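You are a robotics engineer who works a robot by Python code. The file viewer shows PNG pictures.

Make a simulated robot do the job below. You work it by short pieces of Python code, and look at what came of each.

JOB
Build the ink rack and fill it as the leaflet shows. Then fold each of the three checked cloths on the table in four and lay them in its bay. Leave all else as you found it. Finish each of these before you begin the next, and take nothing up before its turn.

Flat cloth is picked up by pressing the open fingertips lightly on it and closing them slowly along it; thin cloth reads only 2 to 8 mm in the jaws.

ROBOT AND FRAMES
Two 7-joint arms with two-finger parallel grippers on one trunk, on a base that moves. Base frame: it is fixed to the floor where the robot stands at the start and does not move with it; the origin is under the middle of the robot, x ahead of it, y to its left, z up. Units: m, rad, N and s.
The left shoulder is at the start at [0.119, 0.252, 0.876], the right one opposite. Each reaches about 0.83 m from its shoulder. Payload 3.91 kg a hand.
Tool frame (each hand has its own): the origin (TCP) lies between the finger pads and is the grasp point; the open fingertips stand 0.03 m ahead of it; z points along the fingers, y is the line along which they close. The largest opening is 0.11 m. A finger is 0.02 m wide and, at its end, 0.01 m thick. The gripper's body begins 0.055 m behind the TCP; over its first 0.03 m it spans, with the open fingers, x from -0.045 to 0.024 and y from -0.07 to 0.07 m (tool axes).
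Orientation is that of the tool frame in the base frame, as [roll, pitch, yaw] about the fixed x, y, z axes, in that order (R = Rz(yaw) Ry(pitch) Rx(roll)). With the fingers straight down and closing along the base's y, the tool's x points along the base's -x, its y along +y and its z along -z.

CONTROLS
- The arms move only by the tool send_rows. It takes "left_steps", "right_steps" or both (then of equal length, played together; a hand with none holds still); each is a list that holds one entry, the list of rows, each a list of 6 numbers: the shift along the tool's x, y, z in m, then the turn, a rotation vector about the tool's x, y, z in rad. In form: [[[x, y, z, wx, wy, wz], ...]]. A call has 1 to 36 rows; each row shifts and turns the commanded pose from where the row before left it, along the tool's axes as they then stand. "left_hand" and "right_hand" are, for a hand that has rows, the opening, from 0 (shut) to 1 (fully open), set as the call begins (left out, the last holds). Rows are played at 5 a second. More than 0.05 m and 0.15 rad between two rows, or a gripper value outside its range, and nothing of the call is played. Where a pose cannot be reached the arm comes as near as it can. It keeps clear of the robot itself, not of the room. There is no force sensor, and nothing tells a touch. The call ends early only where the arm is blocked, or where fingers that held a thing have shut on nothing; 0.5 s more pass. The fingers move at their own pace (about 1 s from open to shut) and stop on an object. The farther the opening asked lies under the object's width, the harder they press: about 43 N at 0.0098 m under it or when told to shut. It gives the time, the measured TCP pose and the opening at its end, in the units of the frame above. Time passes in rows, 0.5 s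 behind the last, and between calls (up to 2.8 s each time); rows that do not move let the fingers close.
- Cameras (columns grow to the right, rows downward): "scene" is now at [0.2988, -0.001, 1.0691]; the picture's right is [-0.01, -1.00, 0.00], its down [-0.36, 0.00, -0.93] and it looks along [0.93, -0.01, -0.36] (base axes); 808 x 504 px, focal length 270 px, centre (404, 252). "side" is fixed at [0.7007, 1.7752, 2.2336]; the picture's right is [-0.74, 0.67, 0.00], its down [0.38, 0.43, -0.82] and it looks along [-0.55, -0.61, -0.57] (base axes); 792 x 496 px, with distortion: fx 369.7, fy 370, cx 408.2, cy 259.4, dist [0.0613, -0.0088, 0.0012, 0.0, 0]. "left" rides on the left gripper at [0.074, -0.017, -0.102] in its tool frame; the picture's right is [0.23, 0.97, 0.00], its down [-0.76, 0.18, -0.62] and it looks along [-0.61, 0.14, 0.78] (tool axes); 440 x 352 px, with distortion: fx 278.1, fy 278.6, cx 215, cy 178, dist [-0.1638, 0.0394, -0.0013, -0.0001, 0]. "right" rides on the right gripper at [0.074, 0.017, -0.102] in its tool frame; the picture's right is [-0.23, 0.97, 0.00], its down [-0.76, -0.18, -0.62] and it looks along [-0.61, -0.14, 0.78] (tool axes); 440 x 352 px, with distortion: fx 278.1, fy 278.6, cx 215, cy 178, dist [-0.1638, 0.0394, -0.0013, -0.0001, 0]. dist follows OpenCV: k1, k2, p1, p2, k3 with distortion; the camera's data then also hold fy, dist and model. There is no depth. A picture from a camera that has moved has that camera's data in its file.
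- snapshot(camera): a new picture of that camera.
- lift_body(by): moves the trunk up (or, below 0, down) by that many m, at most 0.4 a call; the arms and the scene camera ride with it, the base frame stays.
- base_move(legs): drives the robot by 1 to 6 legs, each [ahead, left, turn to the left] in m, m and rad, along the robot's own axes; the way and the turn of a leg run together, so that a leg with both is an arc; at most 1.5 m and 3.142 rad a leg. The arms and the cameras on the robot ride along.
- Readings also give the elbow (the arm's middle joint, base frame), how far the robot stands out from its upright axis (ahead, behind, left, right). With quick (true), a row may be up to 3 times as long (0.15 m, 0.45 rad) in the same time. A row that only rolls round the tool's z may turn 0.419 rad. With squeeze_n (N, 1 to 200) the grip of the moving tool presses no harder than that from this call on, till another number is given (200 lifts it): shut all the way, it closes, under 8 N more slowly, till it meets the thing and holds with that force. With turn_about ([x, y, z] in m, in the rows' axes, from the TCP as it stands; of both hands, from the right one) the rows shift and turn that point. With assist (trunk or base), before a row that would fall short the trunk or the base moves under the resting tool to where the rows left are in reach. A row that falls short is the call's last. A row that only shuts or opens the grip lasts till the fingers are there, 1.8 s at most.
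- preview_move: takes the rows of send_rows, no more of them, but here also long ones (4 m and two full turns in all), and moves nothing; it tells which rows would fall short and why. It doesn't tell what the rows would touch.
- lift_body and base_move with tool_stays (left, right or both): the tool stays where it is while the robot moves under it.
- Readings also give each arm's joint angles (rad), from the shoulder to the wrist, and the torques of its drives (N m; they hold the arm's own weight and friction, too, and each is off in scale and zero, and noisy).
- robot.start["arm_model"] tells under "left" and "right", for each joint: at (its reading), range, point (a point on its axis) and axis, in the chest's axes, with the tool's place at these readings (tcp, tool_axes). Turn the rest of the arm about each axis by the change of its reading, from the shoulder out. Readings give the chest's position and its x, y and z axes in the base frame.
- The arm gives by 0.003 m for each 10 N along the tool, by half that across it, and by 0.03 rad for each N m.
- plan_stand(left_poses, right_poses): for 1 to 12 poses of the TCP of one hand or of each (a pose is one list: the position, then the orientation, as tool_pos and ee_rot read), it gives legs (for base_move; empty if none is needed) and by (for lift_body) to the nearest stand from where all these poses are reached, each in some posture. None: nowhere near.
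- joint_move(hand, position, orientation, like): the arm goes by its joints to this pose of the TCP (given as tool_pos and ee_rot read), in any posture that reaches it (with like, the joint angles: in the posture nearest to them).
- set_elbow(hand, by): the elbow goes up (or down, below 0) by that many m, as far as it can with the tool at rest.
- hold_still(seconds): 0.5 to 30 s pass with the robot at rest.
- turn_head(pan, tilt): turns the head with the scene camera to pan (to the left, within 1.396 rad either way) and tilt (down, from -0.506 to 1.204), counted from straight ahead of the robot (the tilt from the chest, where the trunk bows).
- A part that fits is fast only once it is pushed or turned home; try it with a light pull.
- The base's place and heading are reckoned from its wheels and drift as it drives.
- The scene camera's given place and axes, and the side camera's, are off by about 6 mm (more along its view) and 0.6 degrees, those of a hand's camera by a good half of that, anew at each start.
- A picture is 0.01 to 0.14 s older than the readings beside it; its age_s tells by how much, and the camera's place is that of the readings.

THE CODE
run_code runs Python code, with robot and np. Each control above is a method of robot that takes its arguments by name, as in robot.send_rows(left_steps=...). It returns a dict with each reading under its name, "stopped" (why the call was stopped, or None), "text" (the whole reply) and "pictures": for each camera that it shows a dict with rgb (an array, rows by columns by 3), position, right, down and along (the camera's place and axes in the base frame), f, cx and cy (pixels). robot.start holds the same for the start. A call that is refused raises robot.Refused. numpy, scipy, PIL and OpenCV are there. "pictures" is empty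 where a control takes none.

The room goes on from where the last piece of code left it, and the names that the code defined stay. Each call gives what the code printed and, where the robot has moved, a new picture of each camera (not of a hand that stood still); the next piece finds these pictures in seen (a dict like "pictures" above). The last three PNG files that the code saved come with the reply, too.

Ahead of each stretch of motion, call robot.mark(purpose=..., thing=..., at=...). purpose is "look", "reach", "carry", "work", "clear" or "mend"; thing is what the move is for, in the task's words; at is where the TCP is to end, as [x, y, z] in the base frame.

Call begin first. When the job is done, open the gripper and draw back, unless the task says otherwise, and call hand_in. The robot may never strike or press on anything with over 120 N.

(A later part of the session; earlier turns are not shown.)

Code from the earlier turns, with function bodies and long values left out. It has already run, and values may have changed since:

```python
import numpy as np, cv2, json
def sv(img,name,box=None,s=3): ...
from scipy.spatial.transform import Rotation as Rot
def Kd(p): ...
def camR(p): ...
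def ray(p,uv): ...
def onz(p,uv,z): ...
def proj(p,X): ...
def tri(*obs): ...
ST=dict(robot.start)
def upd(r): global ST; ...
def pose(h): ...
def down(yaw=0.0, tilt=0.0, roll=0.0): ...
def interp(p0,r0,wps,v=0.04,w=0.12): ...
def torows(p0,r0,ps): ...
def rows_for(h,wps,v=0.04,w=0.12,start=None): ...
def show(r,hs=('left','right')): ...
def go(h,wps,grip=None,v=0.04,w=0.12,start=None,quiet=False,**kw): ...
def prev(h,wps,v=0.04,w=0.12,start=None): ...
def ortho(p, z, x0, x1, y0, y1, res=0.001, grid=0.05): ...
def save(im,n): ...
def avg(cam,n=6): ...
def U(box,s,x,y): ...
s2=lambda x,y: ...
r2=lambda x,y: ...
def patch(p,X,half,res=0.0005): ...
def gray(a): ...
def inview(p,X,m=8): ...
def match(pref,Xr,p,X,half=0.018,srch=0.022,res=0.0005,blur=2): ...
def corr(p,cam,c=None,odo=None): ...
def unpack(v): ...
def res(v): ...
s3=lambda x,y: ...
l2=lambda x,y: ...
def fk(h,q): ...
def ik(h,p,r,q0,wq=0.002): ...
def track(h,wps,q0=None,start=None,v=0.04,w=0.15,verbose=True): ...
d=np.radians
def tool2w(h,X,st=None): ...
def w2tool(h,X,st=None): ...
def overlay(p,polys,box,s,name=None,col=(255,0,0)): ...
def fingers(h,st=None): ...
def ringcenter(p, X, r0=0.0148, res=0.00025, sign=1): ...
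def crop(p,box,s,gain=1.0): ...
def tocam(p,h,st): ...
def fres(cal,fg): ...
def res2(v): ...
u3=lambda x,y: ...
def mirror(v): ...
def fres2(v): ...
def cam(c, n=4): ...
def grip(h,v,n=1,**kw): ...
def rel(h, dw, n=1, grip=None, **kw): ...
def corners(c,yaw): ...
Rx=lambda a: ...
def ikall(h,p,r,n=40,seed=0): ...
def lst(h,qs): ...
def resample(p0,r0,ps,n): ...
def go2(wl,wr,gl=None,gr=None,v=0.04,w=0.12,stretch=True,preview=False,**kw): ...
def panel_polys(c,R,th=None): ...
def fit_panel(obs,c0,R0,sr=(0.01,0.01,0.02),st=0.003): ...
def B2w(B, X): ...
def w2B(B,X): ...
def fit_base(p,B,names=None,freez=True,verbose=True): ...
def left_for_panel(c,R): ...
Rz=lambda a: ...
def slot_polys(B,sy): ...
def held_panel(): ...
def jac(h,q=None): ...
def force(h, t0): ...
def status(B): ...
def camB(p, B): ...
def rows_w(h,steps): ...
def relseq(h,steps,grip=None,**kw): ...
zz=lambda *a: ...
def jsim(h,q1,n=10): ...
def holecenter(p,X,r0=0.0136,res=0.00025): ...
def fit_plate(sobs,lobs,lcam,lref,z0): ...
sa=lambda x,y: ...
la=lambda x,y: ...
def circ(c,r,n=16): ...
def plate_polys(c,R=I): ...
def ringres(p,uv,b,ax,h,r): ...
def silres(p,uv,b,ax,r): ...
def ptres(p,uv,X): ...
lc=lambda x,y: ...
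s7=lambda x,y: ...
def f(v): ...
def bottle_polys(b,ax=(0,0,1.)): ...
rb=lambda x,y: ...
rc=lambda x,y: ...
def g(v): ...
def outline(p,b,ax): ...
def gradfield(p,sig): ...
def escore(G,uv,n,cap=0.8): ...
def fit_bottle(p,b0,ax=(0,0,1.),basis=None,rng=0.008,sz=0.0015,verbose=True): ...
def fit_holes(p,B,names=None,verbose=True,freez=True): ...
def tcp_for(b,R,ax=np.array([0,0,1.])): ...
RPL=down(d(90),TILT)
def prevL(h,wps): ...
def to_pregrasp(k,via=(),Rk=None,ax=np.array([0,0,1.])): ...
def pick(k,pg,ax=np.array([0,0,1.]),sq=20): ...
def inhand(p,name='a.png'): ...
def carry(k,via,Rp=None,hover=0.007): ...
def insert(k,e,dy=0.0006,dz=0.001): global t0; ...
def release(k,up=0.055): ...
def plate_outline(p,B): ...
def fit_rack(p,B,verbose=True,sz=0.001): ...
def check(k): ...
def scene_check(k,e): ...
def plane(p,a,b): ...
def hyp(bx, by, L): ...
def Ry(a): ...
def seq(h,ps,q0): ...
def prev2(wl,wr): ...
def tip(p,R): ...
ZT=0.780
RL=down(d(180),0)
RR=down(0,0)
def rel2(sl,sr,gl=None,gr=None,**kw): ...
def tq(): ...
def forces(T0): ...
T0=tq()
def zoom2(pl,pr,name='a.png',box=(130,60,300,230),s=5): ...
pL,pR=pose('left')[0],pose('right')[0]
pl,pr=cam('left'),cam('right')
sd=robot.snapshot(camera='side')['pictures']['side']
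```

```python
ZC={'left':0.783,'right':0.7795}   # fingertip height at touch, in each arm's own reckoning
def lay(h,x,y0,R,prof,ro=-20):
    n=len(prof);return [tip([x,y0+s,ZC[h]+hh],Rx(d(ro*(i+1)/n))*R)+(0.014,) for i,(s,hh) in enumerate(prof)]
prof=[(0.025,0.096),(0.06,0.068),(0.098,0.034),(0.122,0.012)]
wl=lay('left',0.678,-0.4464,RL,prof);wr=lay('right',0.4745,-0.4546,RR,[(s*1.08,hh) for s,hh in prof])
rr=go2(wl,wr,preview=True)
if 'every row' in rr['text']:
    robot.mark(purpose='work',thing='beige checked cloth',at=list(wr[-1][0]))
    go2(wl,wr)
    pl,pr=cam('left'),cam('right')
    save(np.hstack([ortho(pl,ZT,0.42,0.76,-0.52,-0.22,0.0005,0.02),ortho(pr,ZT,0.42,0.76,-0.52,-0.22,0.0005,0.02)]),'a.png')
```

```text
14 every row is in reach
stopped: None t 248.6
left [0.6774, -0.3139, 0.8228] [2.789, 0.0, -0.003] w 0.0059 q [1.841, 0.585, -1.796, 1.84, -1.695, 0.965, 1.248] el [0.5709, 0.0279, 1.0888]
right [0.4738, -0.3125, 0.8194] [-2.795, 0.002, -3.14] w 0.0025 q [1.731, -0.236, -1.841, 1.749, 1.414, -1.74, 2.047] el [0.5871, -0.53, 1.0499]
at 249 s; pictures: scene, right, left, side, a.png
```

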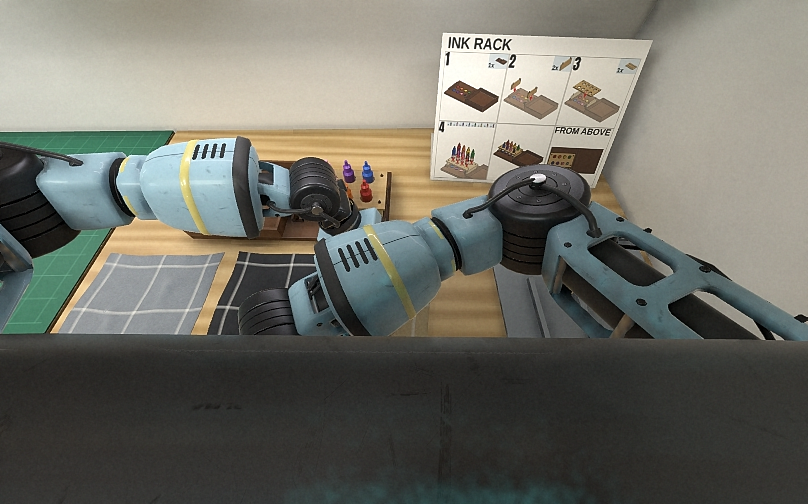

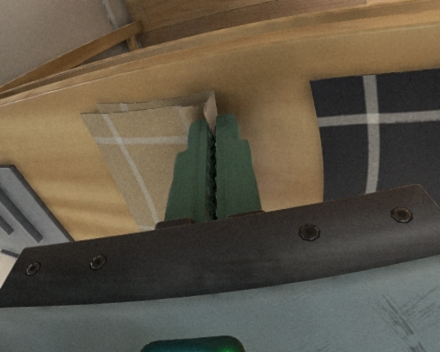

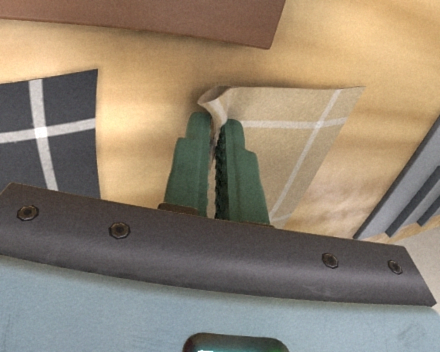

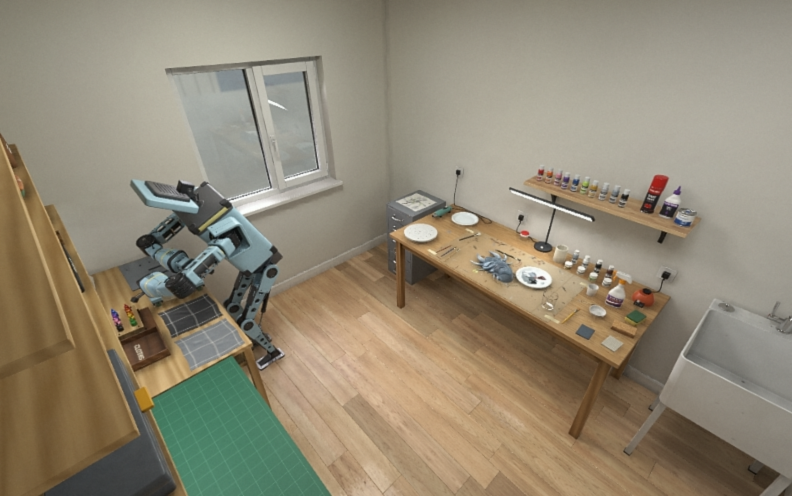

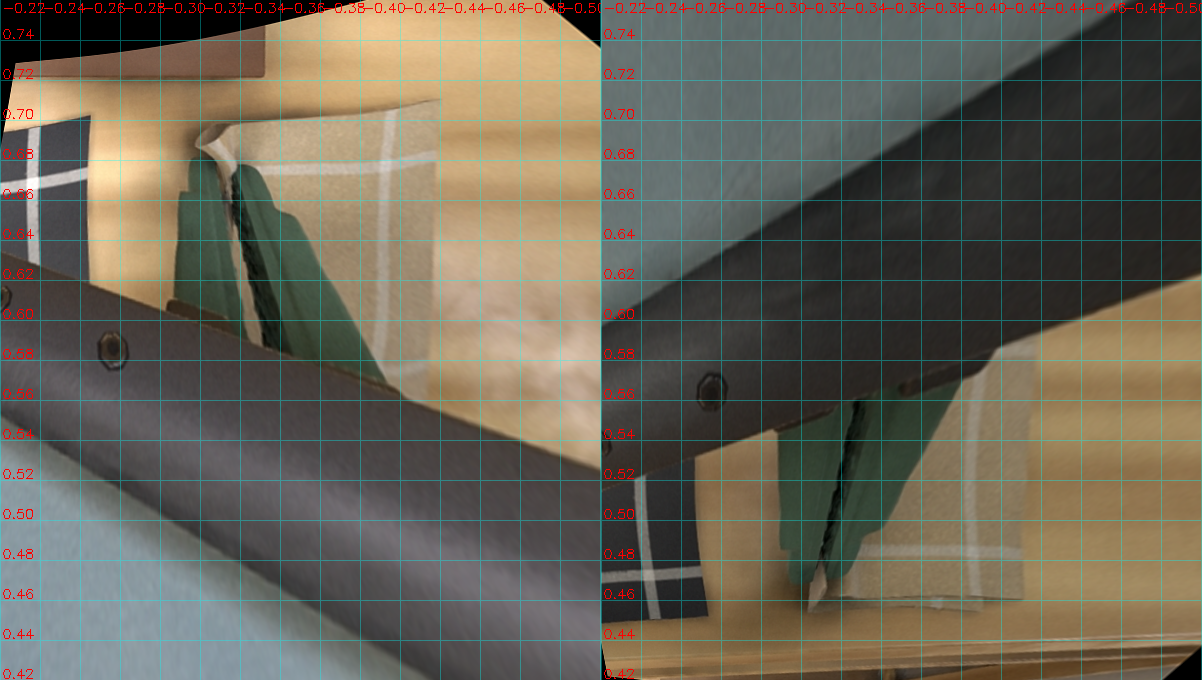

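```python
pL,RLc=pose('left');pR,RRc=pose('right')
wl=[(pL+[0,0.001,0],RLc),(pL+[0,0.016,0.001],RLc,0.008),(pL+[0,0.028,0.035],Rx(d(-12))*RL,0.018)]
wr=[(pR+[0,0.001,0],RRc),(pR+[0,0.014,0.003],RRc,0.007),(pR+[0,0.016,0.038],Rx(d(-12))*RR,0.018)]
rr=go2(wl,wr,preview=True,stretch=False)
if 'every row' in rr['text']:
    robot.mark(purpose='clear',thing='beige checked cloth',at=list(wr[-1][0]))
    rel2([[0,0,0]],[[0,0,0]],0.022/0.11,0.022/0.11)
    go2(wl[1:],wr[1:],stretch=False)
    pl,pr=cam('left'),cam('right')
    save(np.hstack([ortho(pl,ZT,0.42,0.76,-0.52,-0.22,0.0005,0.02),ortho(pr,ZT,0.42,0.76,-0.52,-0.22,0.0005,0.02)]),'a.png')
```

```text
6 every row is in reach
stopped: None t 249.1
left [0.6789, -0.3138, 0.8231] [2.789, 0.0, -0.003] w 0.0218 q [1.841, 0.583, -1.796, 1.834, -1.693, 0.965, 1.244] el [0.571, 0.027, 1.0889]
right [0.4728, -0.3124, 0.8196] [-2.794, -0.007, -3.14] w 0.0216 q [1.73, -0.234, -1.838, 1.747, 1.419, -1.74, 2.042] el [0.5871, -0.53, 1.0499]
stopped: None t 250.6
left [0.6769, -0.2864, 0.8574] [2.931, -0.003, 0.002] w 0.0218 q [1.941, 0.606, -1.798, 1.897, -1.667, 1.131, 1.299] el [0.572, 0.034, 1.1191]
right [0.4736, -0.296, 0.8566] [-2.924, 0.002, -3.138] w 0.0216 q [1.78, -0.208, -1.747, 1.831, 1.415, -1.703, 2.072] el [0.594, -0.538, 1.0681]
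at 251 s; pictures: scene, right, left, side, a.png
```

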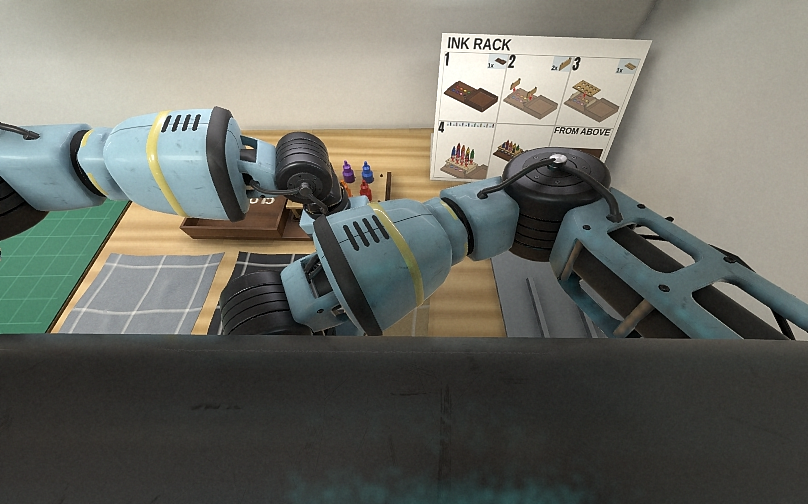

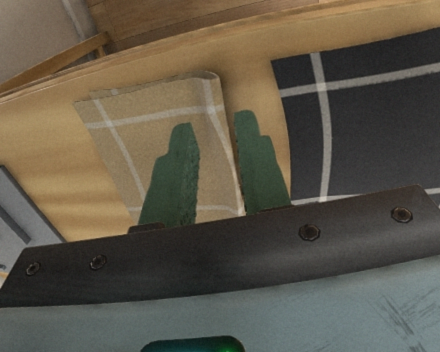

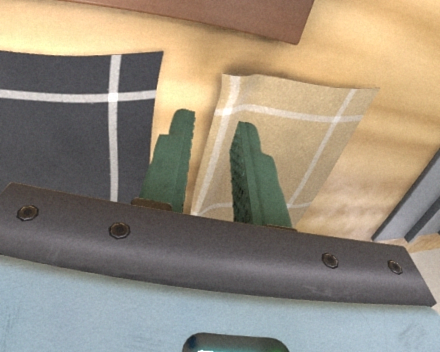

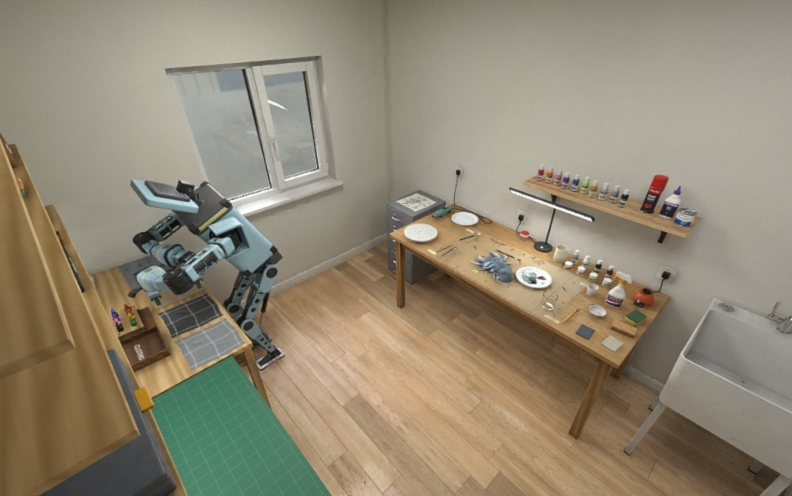

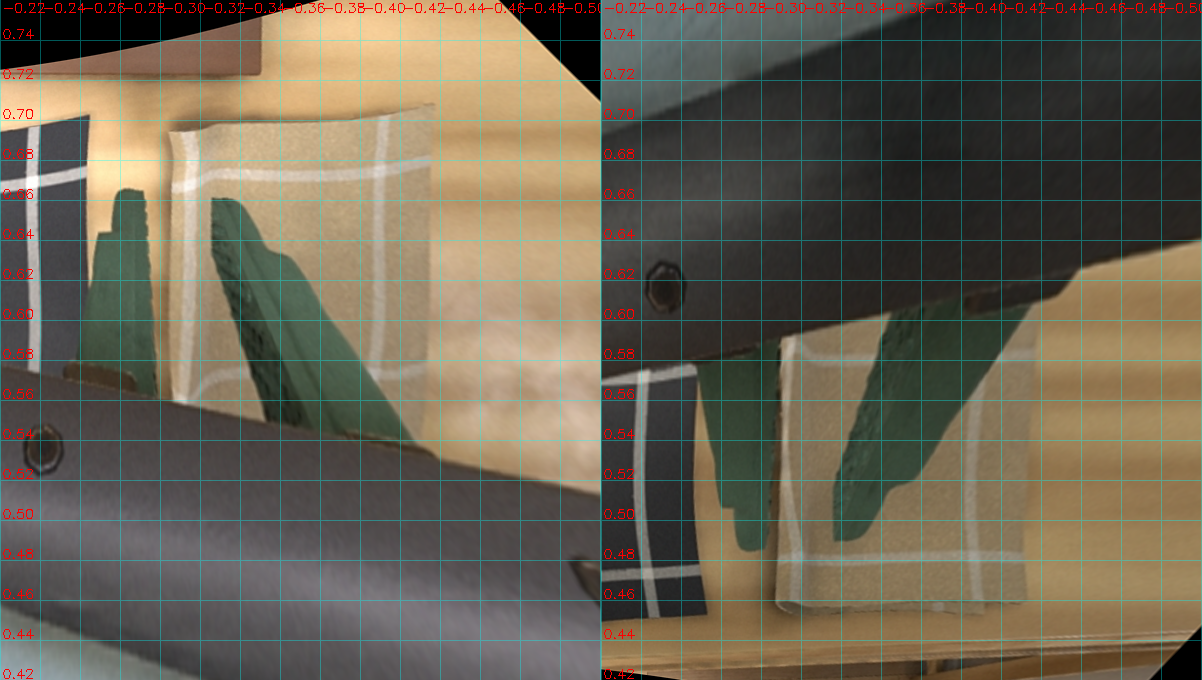

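```python
# rough shape of a hand from an earlier scene picture
Rc=(Rot.from_euler('z',-0.448)*Rot.from_euler('y',0.721)).as_matrix()
def r_(u,v): return Rc@np.array([1,-(u-404)/270,-(v-252)/270])
c_=np.array([0.48,-0.26,1.15]);tp=np.array([0.806,-0.179,0.927])
for nm,uv,xp in[('box top',(165.5,172.5),0.786),('box bottom',(173,210),0.786),('finger tip fwd',(222.5,280),0.775),('finger tip back',(241,281),0.775),('body fwd',(189,190),0.736),('body back',(250,190),0.736),('flange fwd',(174,135),0.806),('flange back',(257,165),0.806),('wrist fwd',(137,42),0.78),('cam back',(322,170),0.80)]:
    v=r_(*uv);P=c_+v*(xp-c_[0])/v[0];print(nm,RPL.inv().apply(P-tp).round(3))
```

```text
box top [-0.044  0.02  -0.106]
box bottom [-0.046  0.02  -0.068]
finger tip fwd [-0.015  0.031  0.022]
finger tip back [0.004 0.031 0.027]
body fwd [-0.021  0.07  -0.114]
body back [ 0.022  0.07  -0.115]
flange fwd [-0.035 -0.    -0.135]
flange back [ 0.032 -0.    -0.112]
wrist fwd [-0.039  0.026 -0.205]
cam back [ 0.1    0.006 -0.113]
at 251 s; pictures: none, as the robot has not moved
```

```python
LEAN=12;RL2=down(d(268),d(LEAN));RR2=down(d(90),d(LEAN));xm=0.587;yL,yR=-0.325,-0.403
wl=[tip([0.655,-0.295,0.848],down(d(212),d(6))),tip([0.605,-0.31,0.84],down(d(252),d(LEAN))),tip([xm,yL,0.818],RL2)]
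wr=[tip([0.495,-0.37,0.845],down(d(28),d(3))),tip([0.56,-0.415,0.838],down(d(72),d(LEAN))),tip([xm,yR,0.815],RR2)]
track('left',wl+[tip([xm,yL,0.785],RL2),tip([xm+0.03,yL,0.93],RL2)]);track('right',wr+[tip([xm,yR,0.785],RR2),tip([xm+0.03,yR,0.93],RR2)])
rr=go2(wl+[tip([xm,yL,0.785],RL2),tip([xm+0.03,yL,0.93],RL2)],wr+[tip([xm,yR,0.782],RR2),tip([xm+0.03,yR,0.927],RR2)],w=0.14,preview=True)
if 'every row' in rr['text']:
    robot.mark(purpose='reach',thing='beige checked cloth',at=[xm,yR,0.812])
    go2(wl,wr,0.06/0.11,0.06/0.11,w=0.14)
    pl,pr=cam('left'),cam('right')
    save(np.hstack([ortho(pl,ZT+0.004,0.42,0.76,-0.52,-0.22,0.0005,0.02),ortho(pr,ZT+0.002,0.42,0.76,-0.52,-0.22,0.0005,0.02)]),'a.png')
```

```text
[ 0.658 -0.293  0.878] err 0.0000 q [ 2.    0.51 -1.8   1.88 -1.56  1.31  1.91] margin 0.63 el [0.59 0.01 1.14]
[ 0.607 -0.304  0.869] err 0.0000 q [ 1.94  0.6  -1.78  2.09 -1.68  1.19  2.75] margin 0.25 el [0.57 0.03 1.12]
[ 0.587 -0.319  0.847] err 0.0001 q [ 1.39  0.55 -1.28  2.15 -2.03  1.58  3.  ] margin 0.00 el [0.53 0.02 0.98]
[ 0.587 -0.319  0.814] err 0.0000 q [ 1.34  0.56 -1.33  2.11 -2.09  1.52  2.97] margin 0.04 el [0.52 0.02 0.97]
[ 0.617 -0.319  0.959] err 0.0000 q [ 1.46  0.43 -0.97  2.12 -1.83  1.89  3.  ] margin 0.00 el [ 0.56 -0.01  1.  ]
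[ 0.494 -0.371  0.875] err 0.0000 q [ 1.86  0.15 -1.74  2.22  1.27 -1.52  1.61] margin 0.29 el [ 0.61 -0.65  1.09]
[ 0.558 -0.421  0.867] err 0.0000 q [ 1.94  0.46 -1.84  2.26  1.2  -1.21  0.61] margin 0.26 el [ 0.6  -0.76  1.12]
[ 0.587 -0.409  0.844] err 0.0000 q [ 1.93  0.42 -1.87  2.09  1.3  -1.12  0.15] margin 0.43 el [ 0.6  -0.75  1.11]
[ 0.587 -0.409  0.814] err 0.0000 q [ 1.88  0.41 -1.91  2.05  1.23 -1.08  0.14] margin 0.47 el [ 0.6  -0.74  1.09]
[ 0.617 -0.409  0.959] err 0.0000 q [ 2.12  0.46 -1.69  2.06  1.61 -1.25  0.03] margin 0.45 el [ 0.6  -0.76  1.18]
18 every row is in reach
stopped: None t 253.9
left [0.5873, -0.3186, 0.8476] [-3.138, 0.206, 1.538] w 0.0599 q [1.36, 0.543, -1.248, 2.15, -2.037, 1.616, 2.99] el [0.526, 0.0159, 0.972]
right [0.5871, -0.4092, 0.8444] [3.14, 0.211, -1.574] w 0.0596 q [1.932, 0.424, -1.868, 2.087, 1.302, -1.114, 0.15] el [0.599, -0.7461, 1.1119]
at 254 s; pictures: scene, right, left, side, a.png
```

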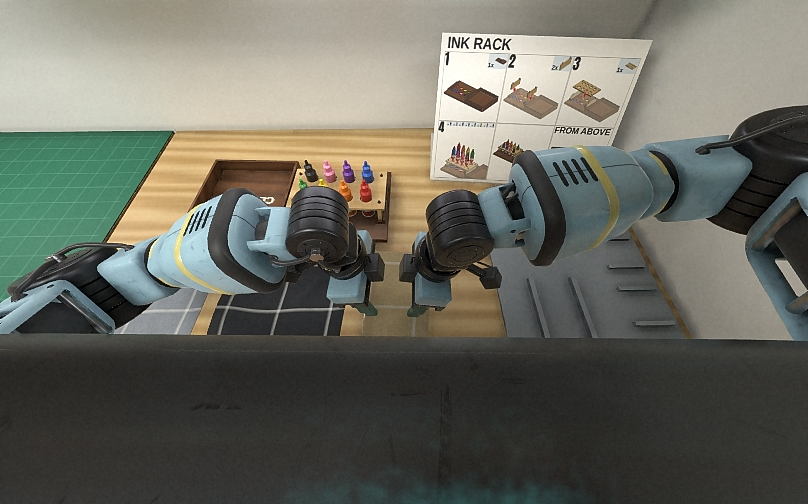

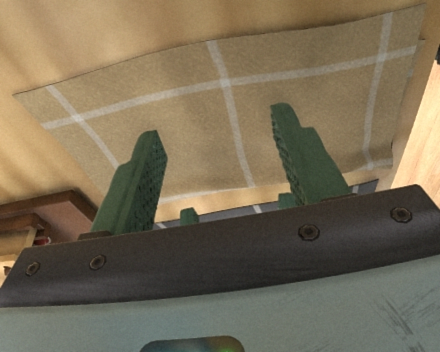

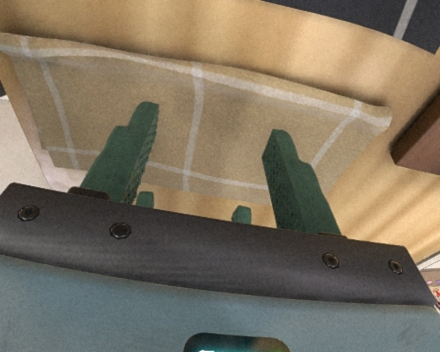

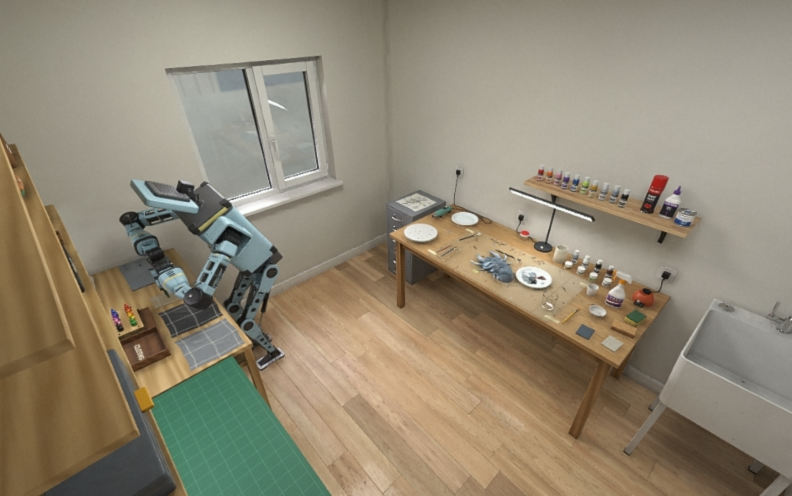

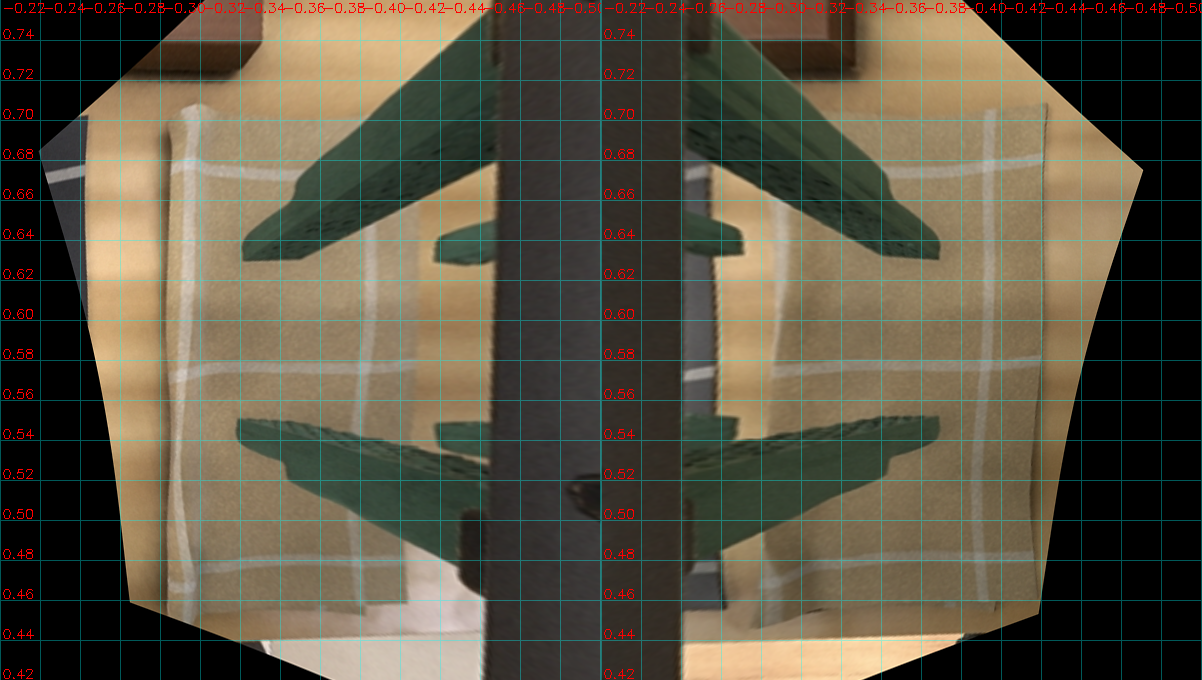

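```python
yL,yR=-0.327,-0.397
go2([tip([xm,yL,0.800],RL2)+(0.01,),tip([xm,yL,0.792],RL2)],[tip([xm,yR,0.798],RR2)+(0.01,),tip([xm,yR,0.7895],RR2)])
T0=tq();z0={h:ST[h+'_tool_pos'][2] for h in('left','right')}
rel2(zz(-.0035,-.003),zz(-.0035,-.003));forces(T0)
print({h:round(ST[h+'_tool_pos'][2]-z0[h]+0.0065,4) for h in z0})
```

```text
stopped: None t 254.9
left [0.5868, -0.3211, 0.8213] [3.138, 0.213, 1.532] w 0.0599 q [1.316, 0.545, -1.279, 2.119, -2.101, 1.562, 2.958] el [0.5169, 0.016, 0.961]
right [0.587, -0.4027, 0.8187] [-3.136, 0.211, -1.564] w 0.0596 q [1.881, 0.396, -1.895, 2.046, 1.237, -1.091, 0.152] el [0.599, -0.7372, 1.0948]
stopped: None t 255.7
left [0.5869, -0.321, 0.8151] [3.138, 0.215, 1.532] w 0.0599 q [1.306, 0.546, -1.285, 2.108, -2.114, 1.552, 2.95] el [0.5151, 0.0162, 0.9593]
right [0.5869, -0.403, 0.8123] [-3.134, 0.211, -1.564] w 0.0596 q [1.869, 0.393, -1.902, 2.037, 1.223, -1.086, 0.15] el [0.5992, -0.7371, 1.0908]
left F [ 0.   1.8 -0.3 -0.2  0.1  0.1]
right F [ 0.5  1.9 -0.8 -0.4  0.1  0. ]
{'left': 0.0003, 'right': 0.0001}
at 256 s; pictures: scene, right, left, side
```

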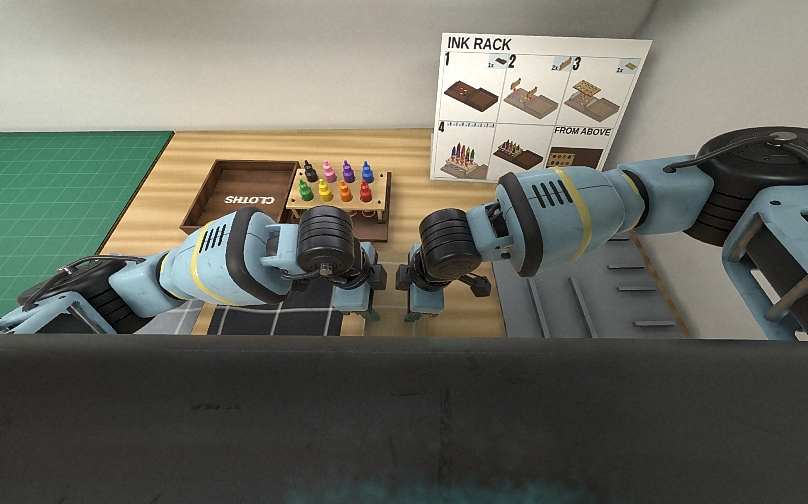

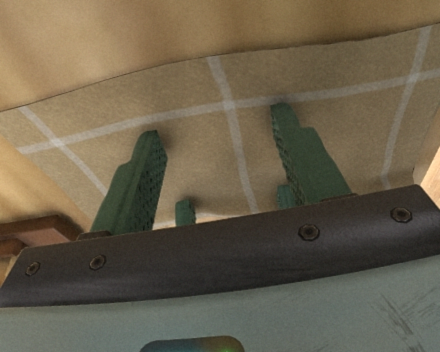

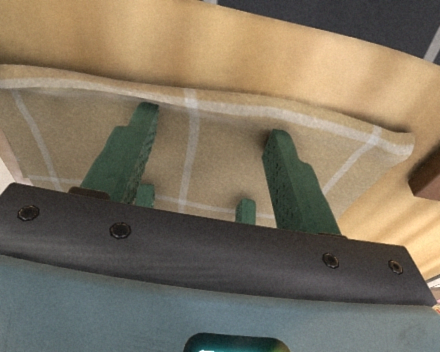

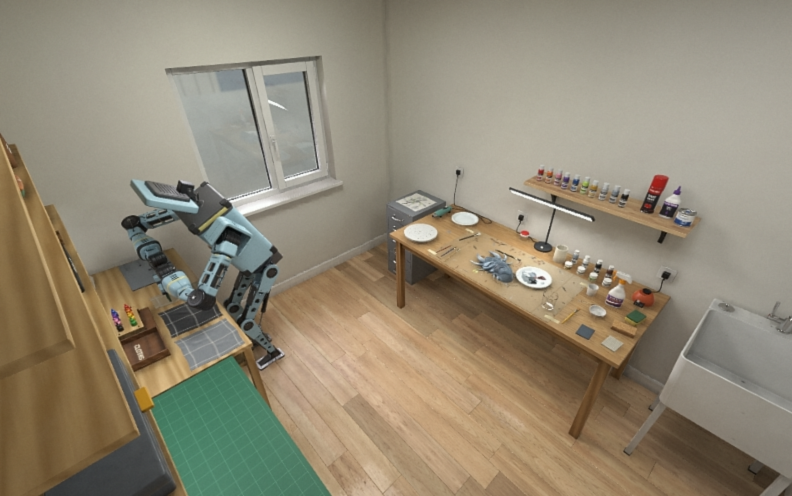

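```python
rel2(zz(-.004),zz(-.004));forces(T0)
print({h:round(ST[h+'_tool_pos'][2]-z0[h]+0.0105,4) for h in z0})
```

```text
stopped: None t 256.3
left [0.5869, -0.3211, 0.8139] [3.137, 0.215, 1.532] w 0.0596 q [1.302, 0.546, -1.286, 2.105, -2.117, 1.548, 2.946] el [0.5151, 0.0161, 0.958]
right [0.5867, -0.403, 0.8111] [-3.131, 0.211, -1.564] w 0.0596 q [1.866, 0.393, -1.904, 2.033, 1.216, -1.084, 0.15] el [0.599, -0.7369, 1.0901]
left F [ 0.8 -2.5 -6.7  0.5  0.3  0.1]
right F [-0.4  2.2 -6.7 -0.3 -0.  -0.1]
{'left': 0.0031, 'right': 0.0029}
at 256 s; pictures: scene, side
```

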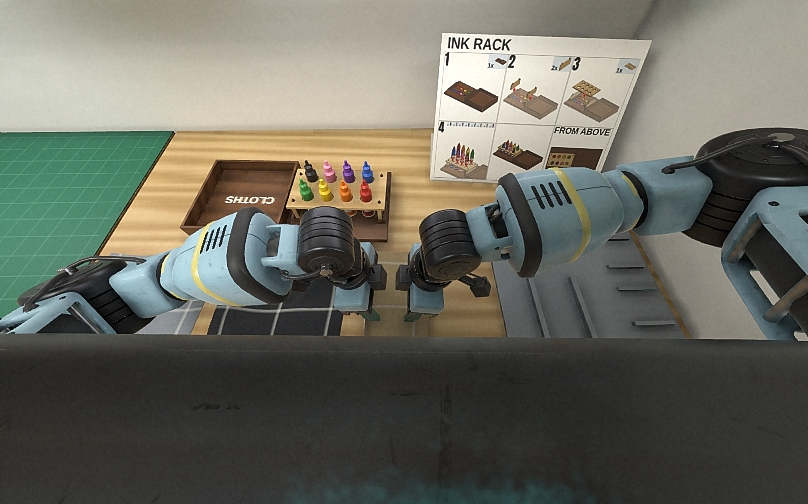

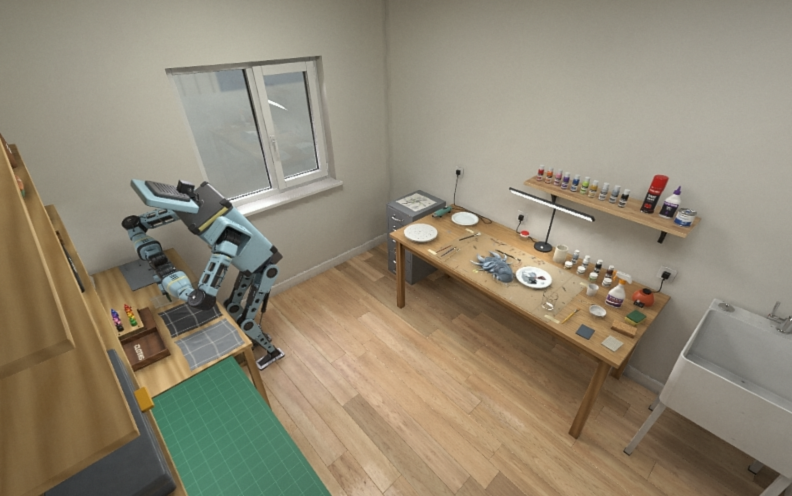

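```python
robot.mark(purpose='work',thing='beige checked cloth',at=list(pose('right')[0]))
rel2([[0,0,0.001]]+[[0,0,0]]*5,[[0,0,0.001]]+[[0,0,0]]*5,0,0,squeeze_n=7);forces(T0)
pl,pr=cam('left'),cam('right');zoom2(pl,pr,box=(110,20,330,230),s=4)
```

```text
stopped: None t 258.0
left [0.5867, -0.3217, 0.814] [3.135, 0.211, 1.53] w 0.0367 q [1.304, 0.543, -1.286, 2.107, -2.119, 1.553, 2.95] el [0.5151, 0.0151, 0.958]
right [0.5872, -0.4027, 0.8112] [-3.133, 0.215, -1.568] w 0.0431 q [1.864, 0.394, -1.901, 2.033, 1.218, -1.084, 0.152] el [0.599, -0.737, 1.089]
left F [-0.1 -0.7 -4.1  0.1 -0.1  0. ]
right F [-0.2  2.3 -5.3 -0.3 -0.2 -0.1]
at 258 s; pictures: scene, right, left, side, a.png
```

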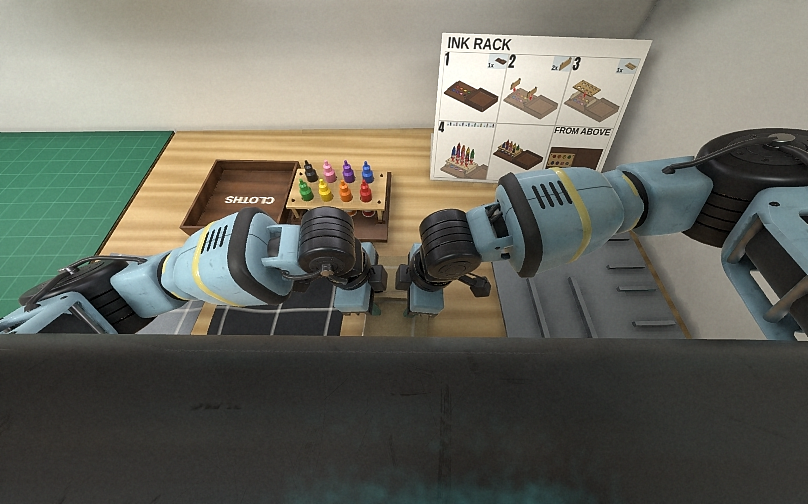

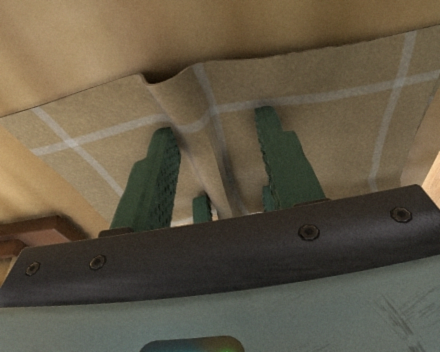

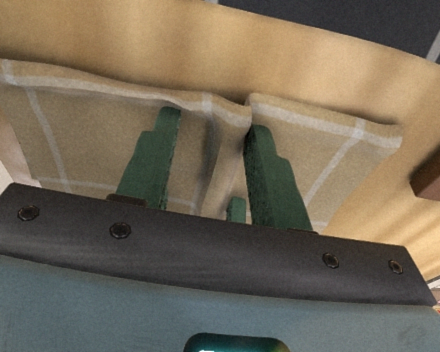

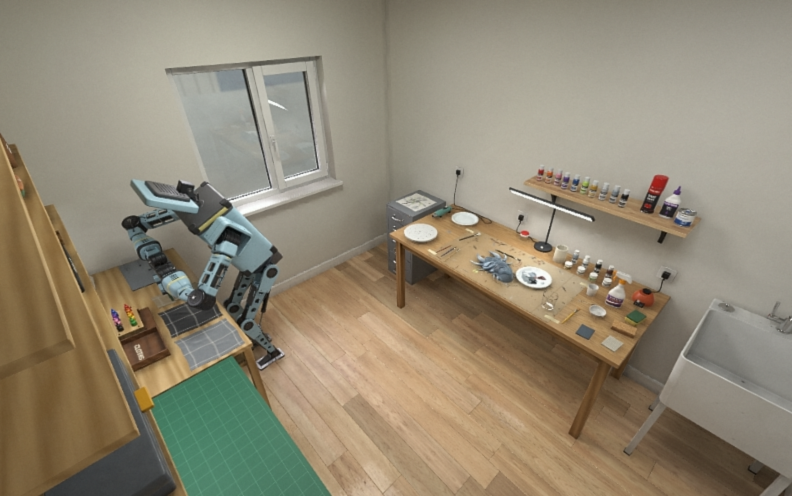

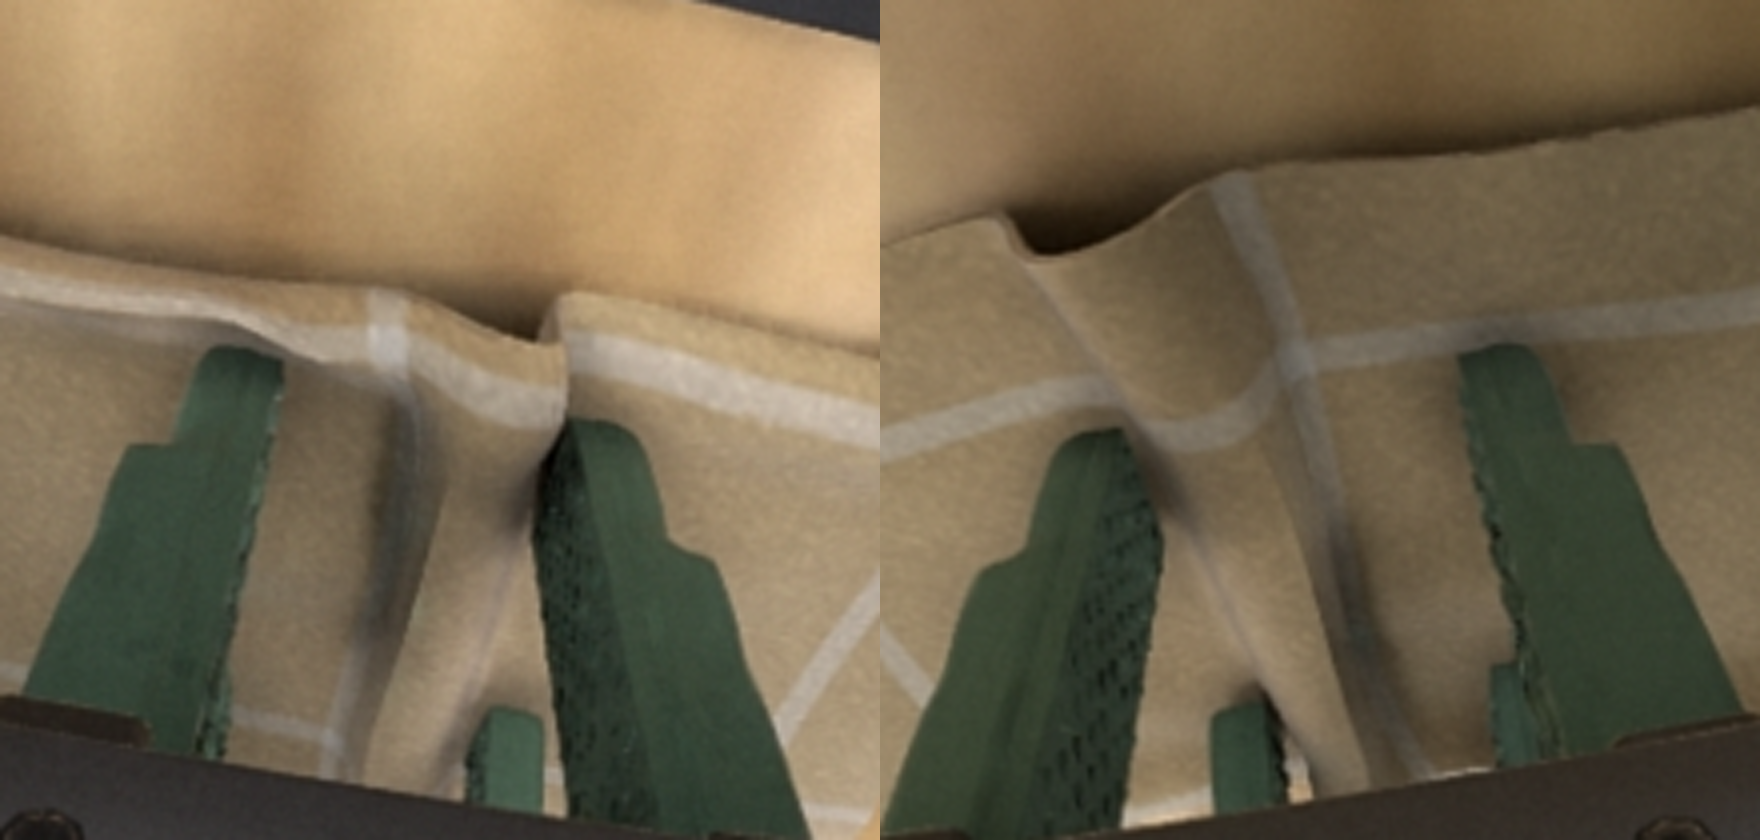

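```python
r=upd(robot.snapshot(camera='left'));print(ST['left_grip_width'],ST['right_grip_width'],ST['time_s'])
rel2([[0,0,0]]*5,[[0,0,0]]*5,0,0,squeeze_n=12);forces(T0)
pl,pr=cam('left'),cam('right');zoom2(pl,pr,box=(110,20,330,230),s=4);print(ST['left_grip_width'],ST['right_grip_width'],ST['time_s'])
```

```text
0.0367 0.0431 258.0
stopped: None t 259.6
left [0.587, -0.3215, 0.8141] [3.134, 0.213, 1.529] w 0.0146 q [1.304, 0.545, -1.286, 2.107, -2.121, 1.552, 2.946] el [0.515, 0.0161, 0.9579]
right [0.5875, -0.4028, 0.8112] [-3.133, 0.215, -1.562] w 0.0204 q [1.864, 0.394, -1.899, 2.032, 1.22, -1.084, 0.145] el [0.599, -0.737, 1.089]
left F [-0.3 -0.4 -3.5  0.1  0.1  0.1]
right F [-1.2  1.9 -4.8 -0.3 -0.2 -0.1]
0.0146 0.0204 259.6
at 260 s; pictures: scene, right, left, side, a.png
```

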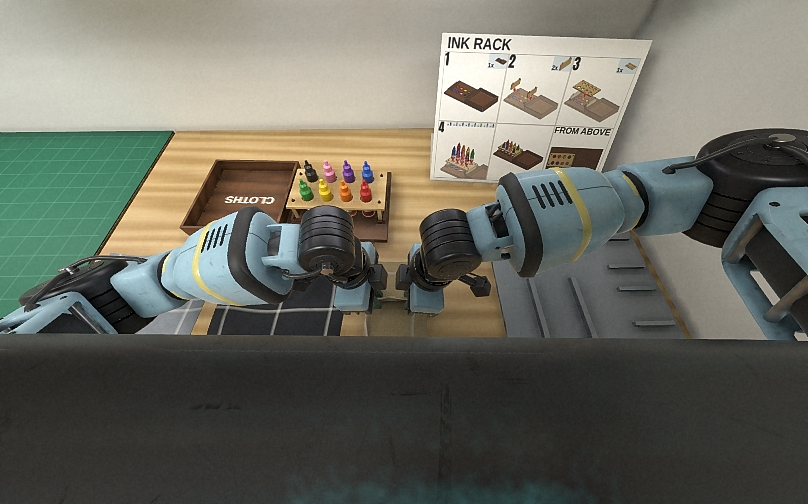

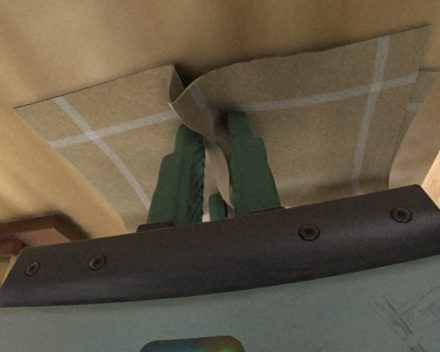

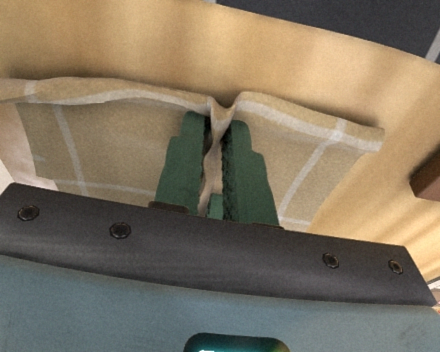

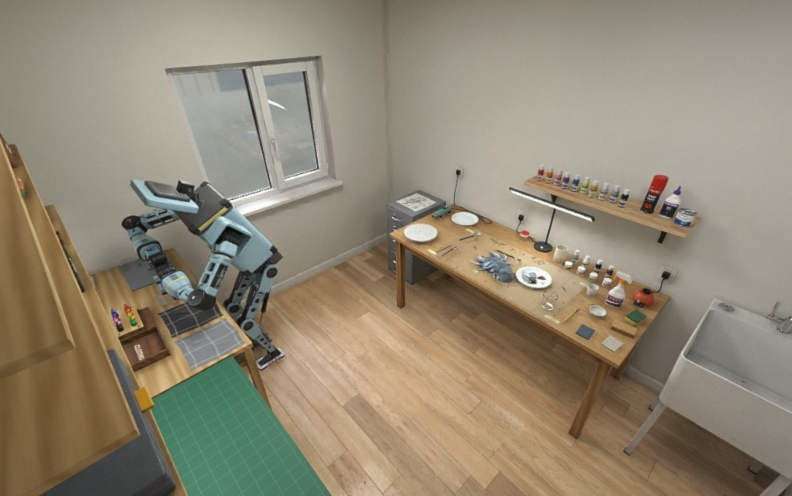

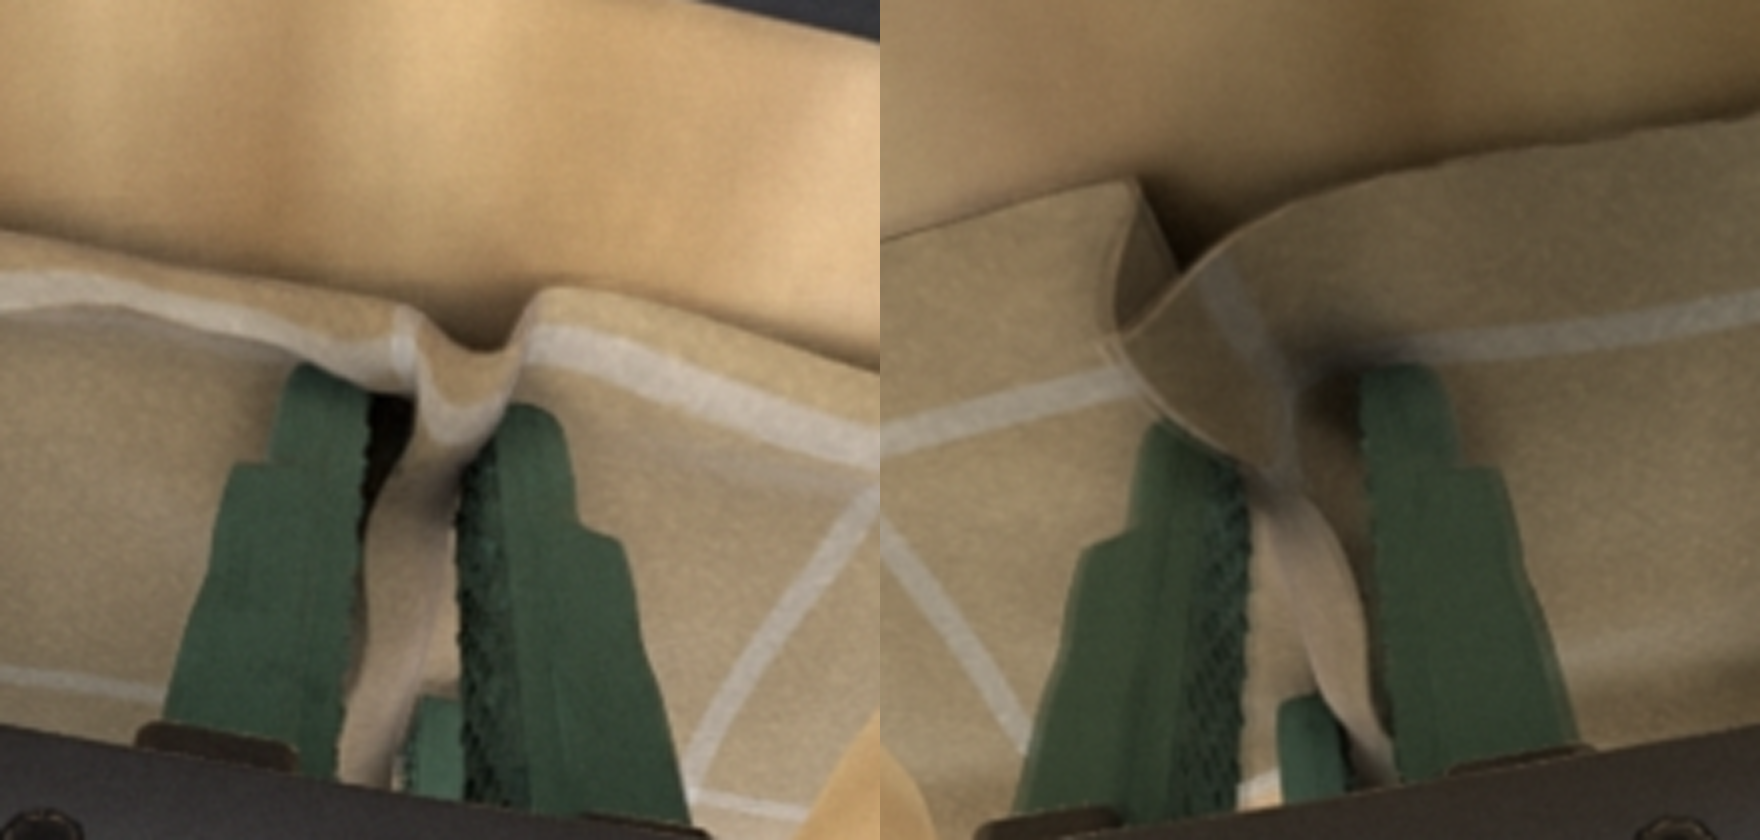

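```python
pl,pr=cam('left',2),cam('right',2)
save(np.hstack([ortho(pl,ZT+0.004,0.42,0.76,-0.52,-0.22,0.0005,0.02),ortho(pr,ZT+0.002,0.42,0.76,-0.52,-0.22,0.0005,0.02)]),'a.png')
save(np.hstack([cv2.resize(p['rgb'][:240],None,fx=2.2,fy=2.2,interpolation=cv2.INTER_CUBIC) for p in(pl,pr)]),'b.png')
print(pl['st']['left_grip_width'],pr['st']['right_grip_width'])
S=cam('scene',4);sv(S['rgb'],'c.png',(330,240,470,345),9)
```

```text
0.0146 0.0204
at 261 s; pictures: a.png, b.png, c.png
```

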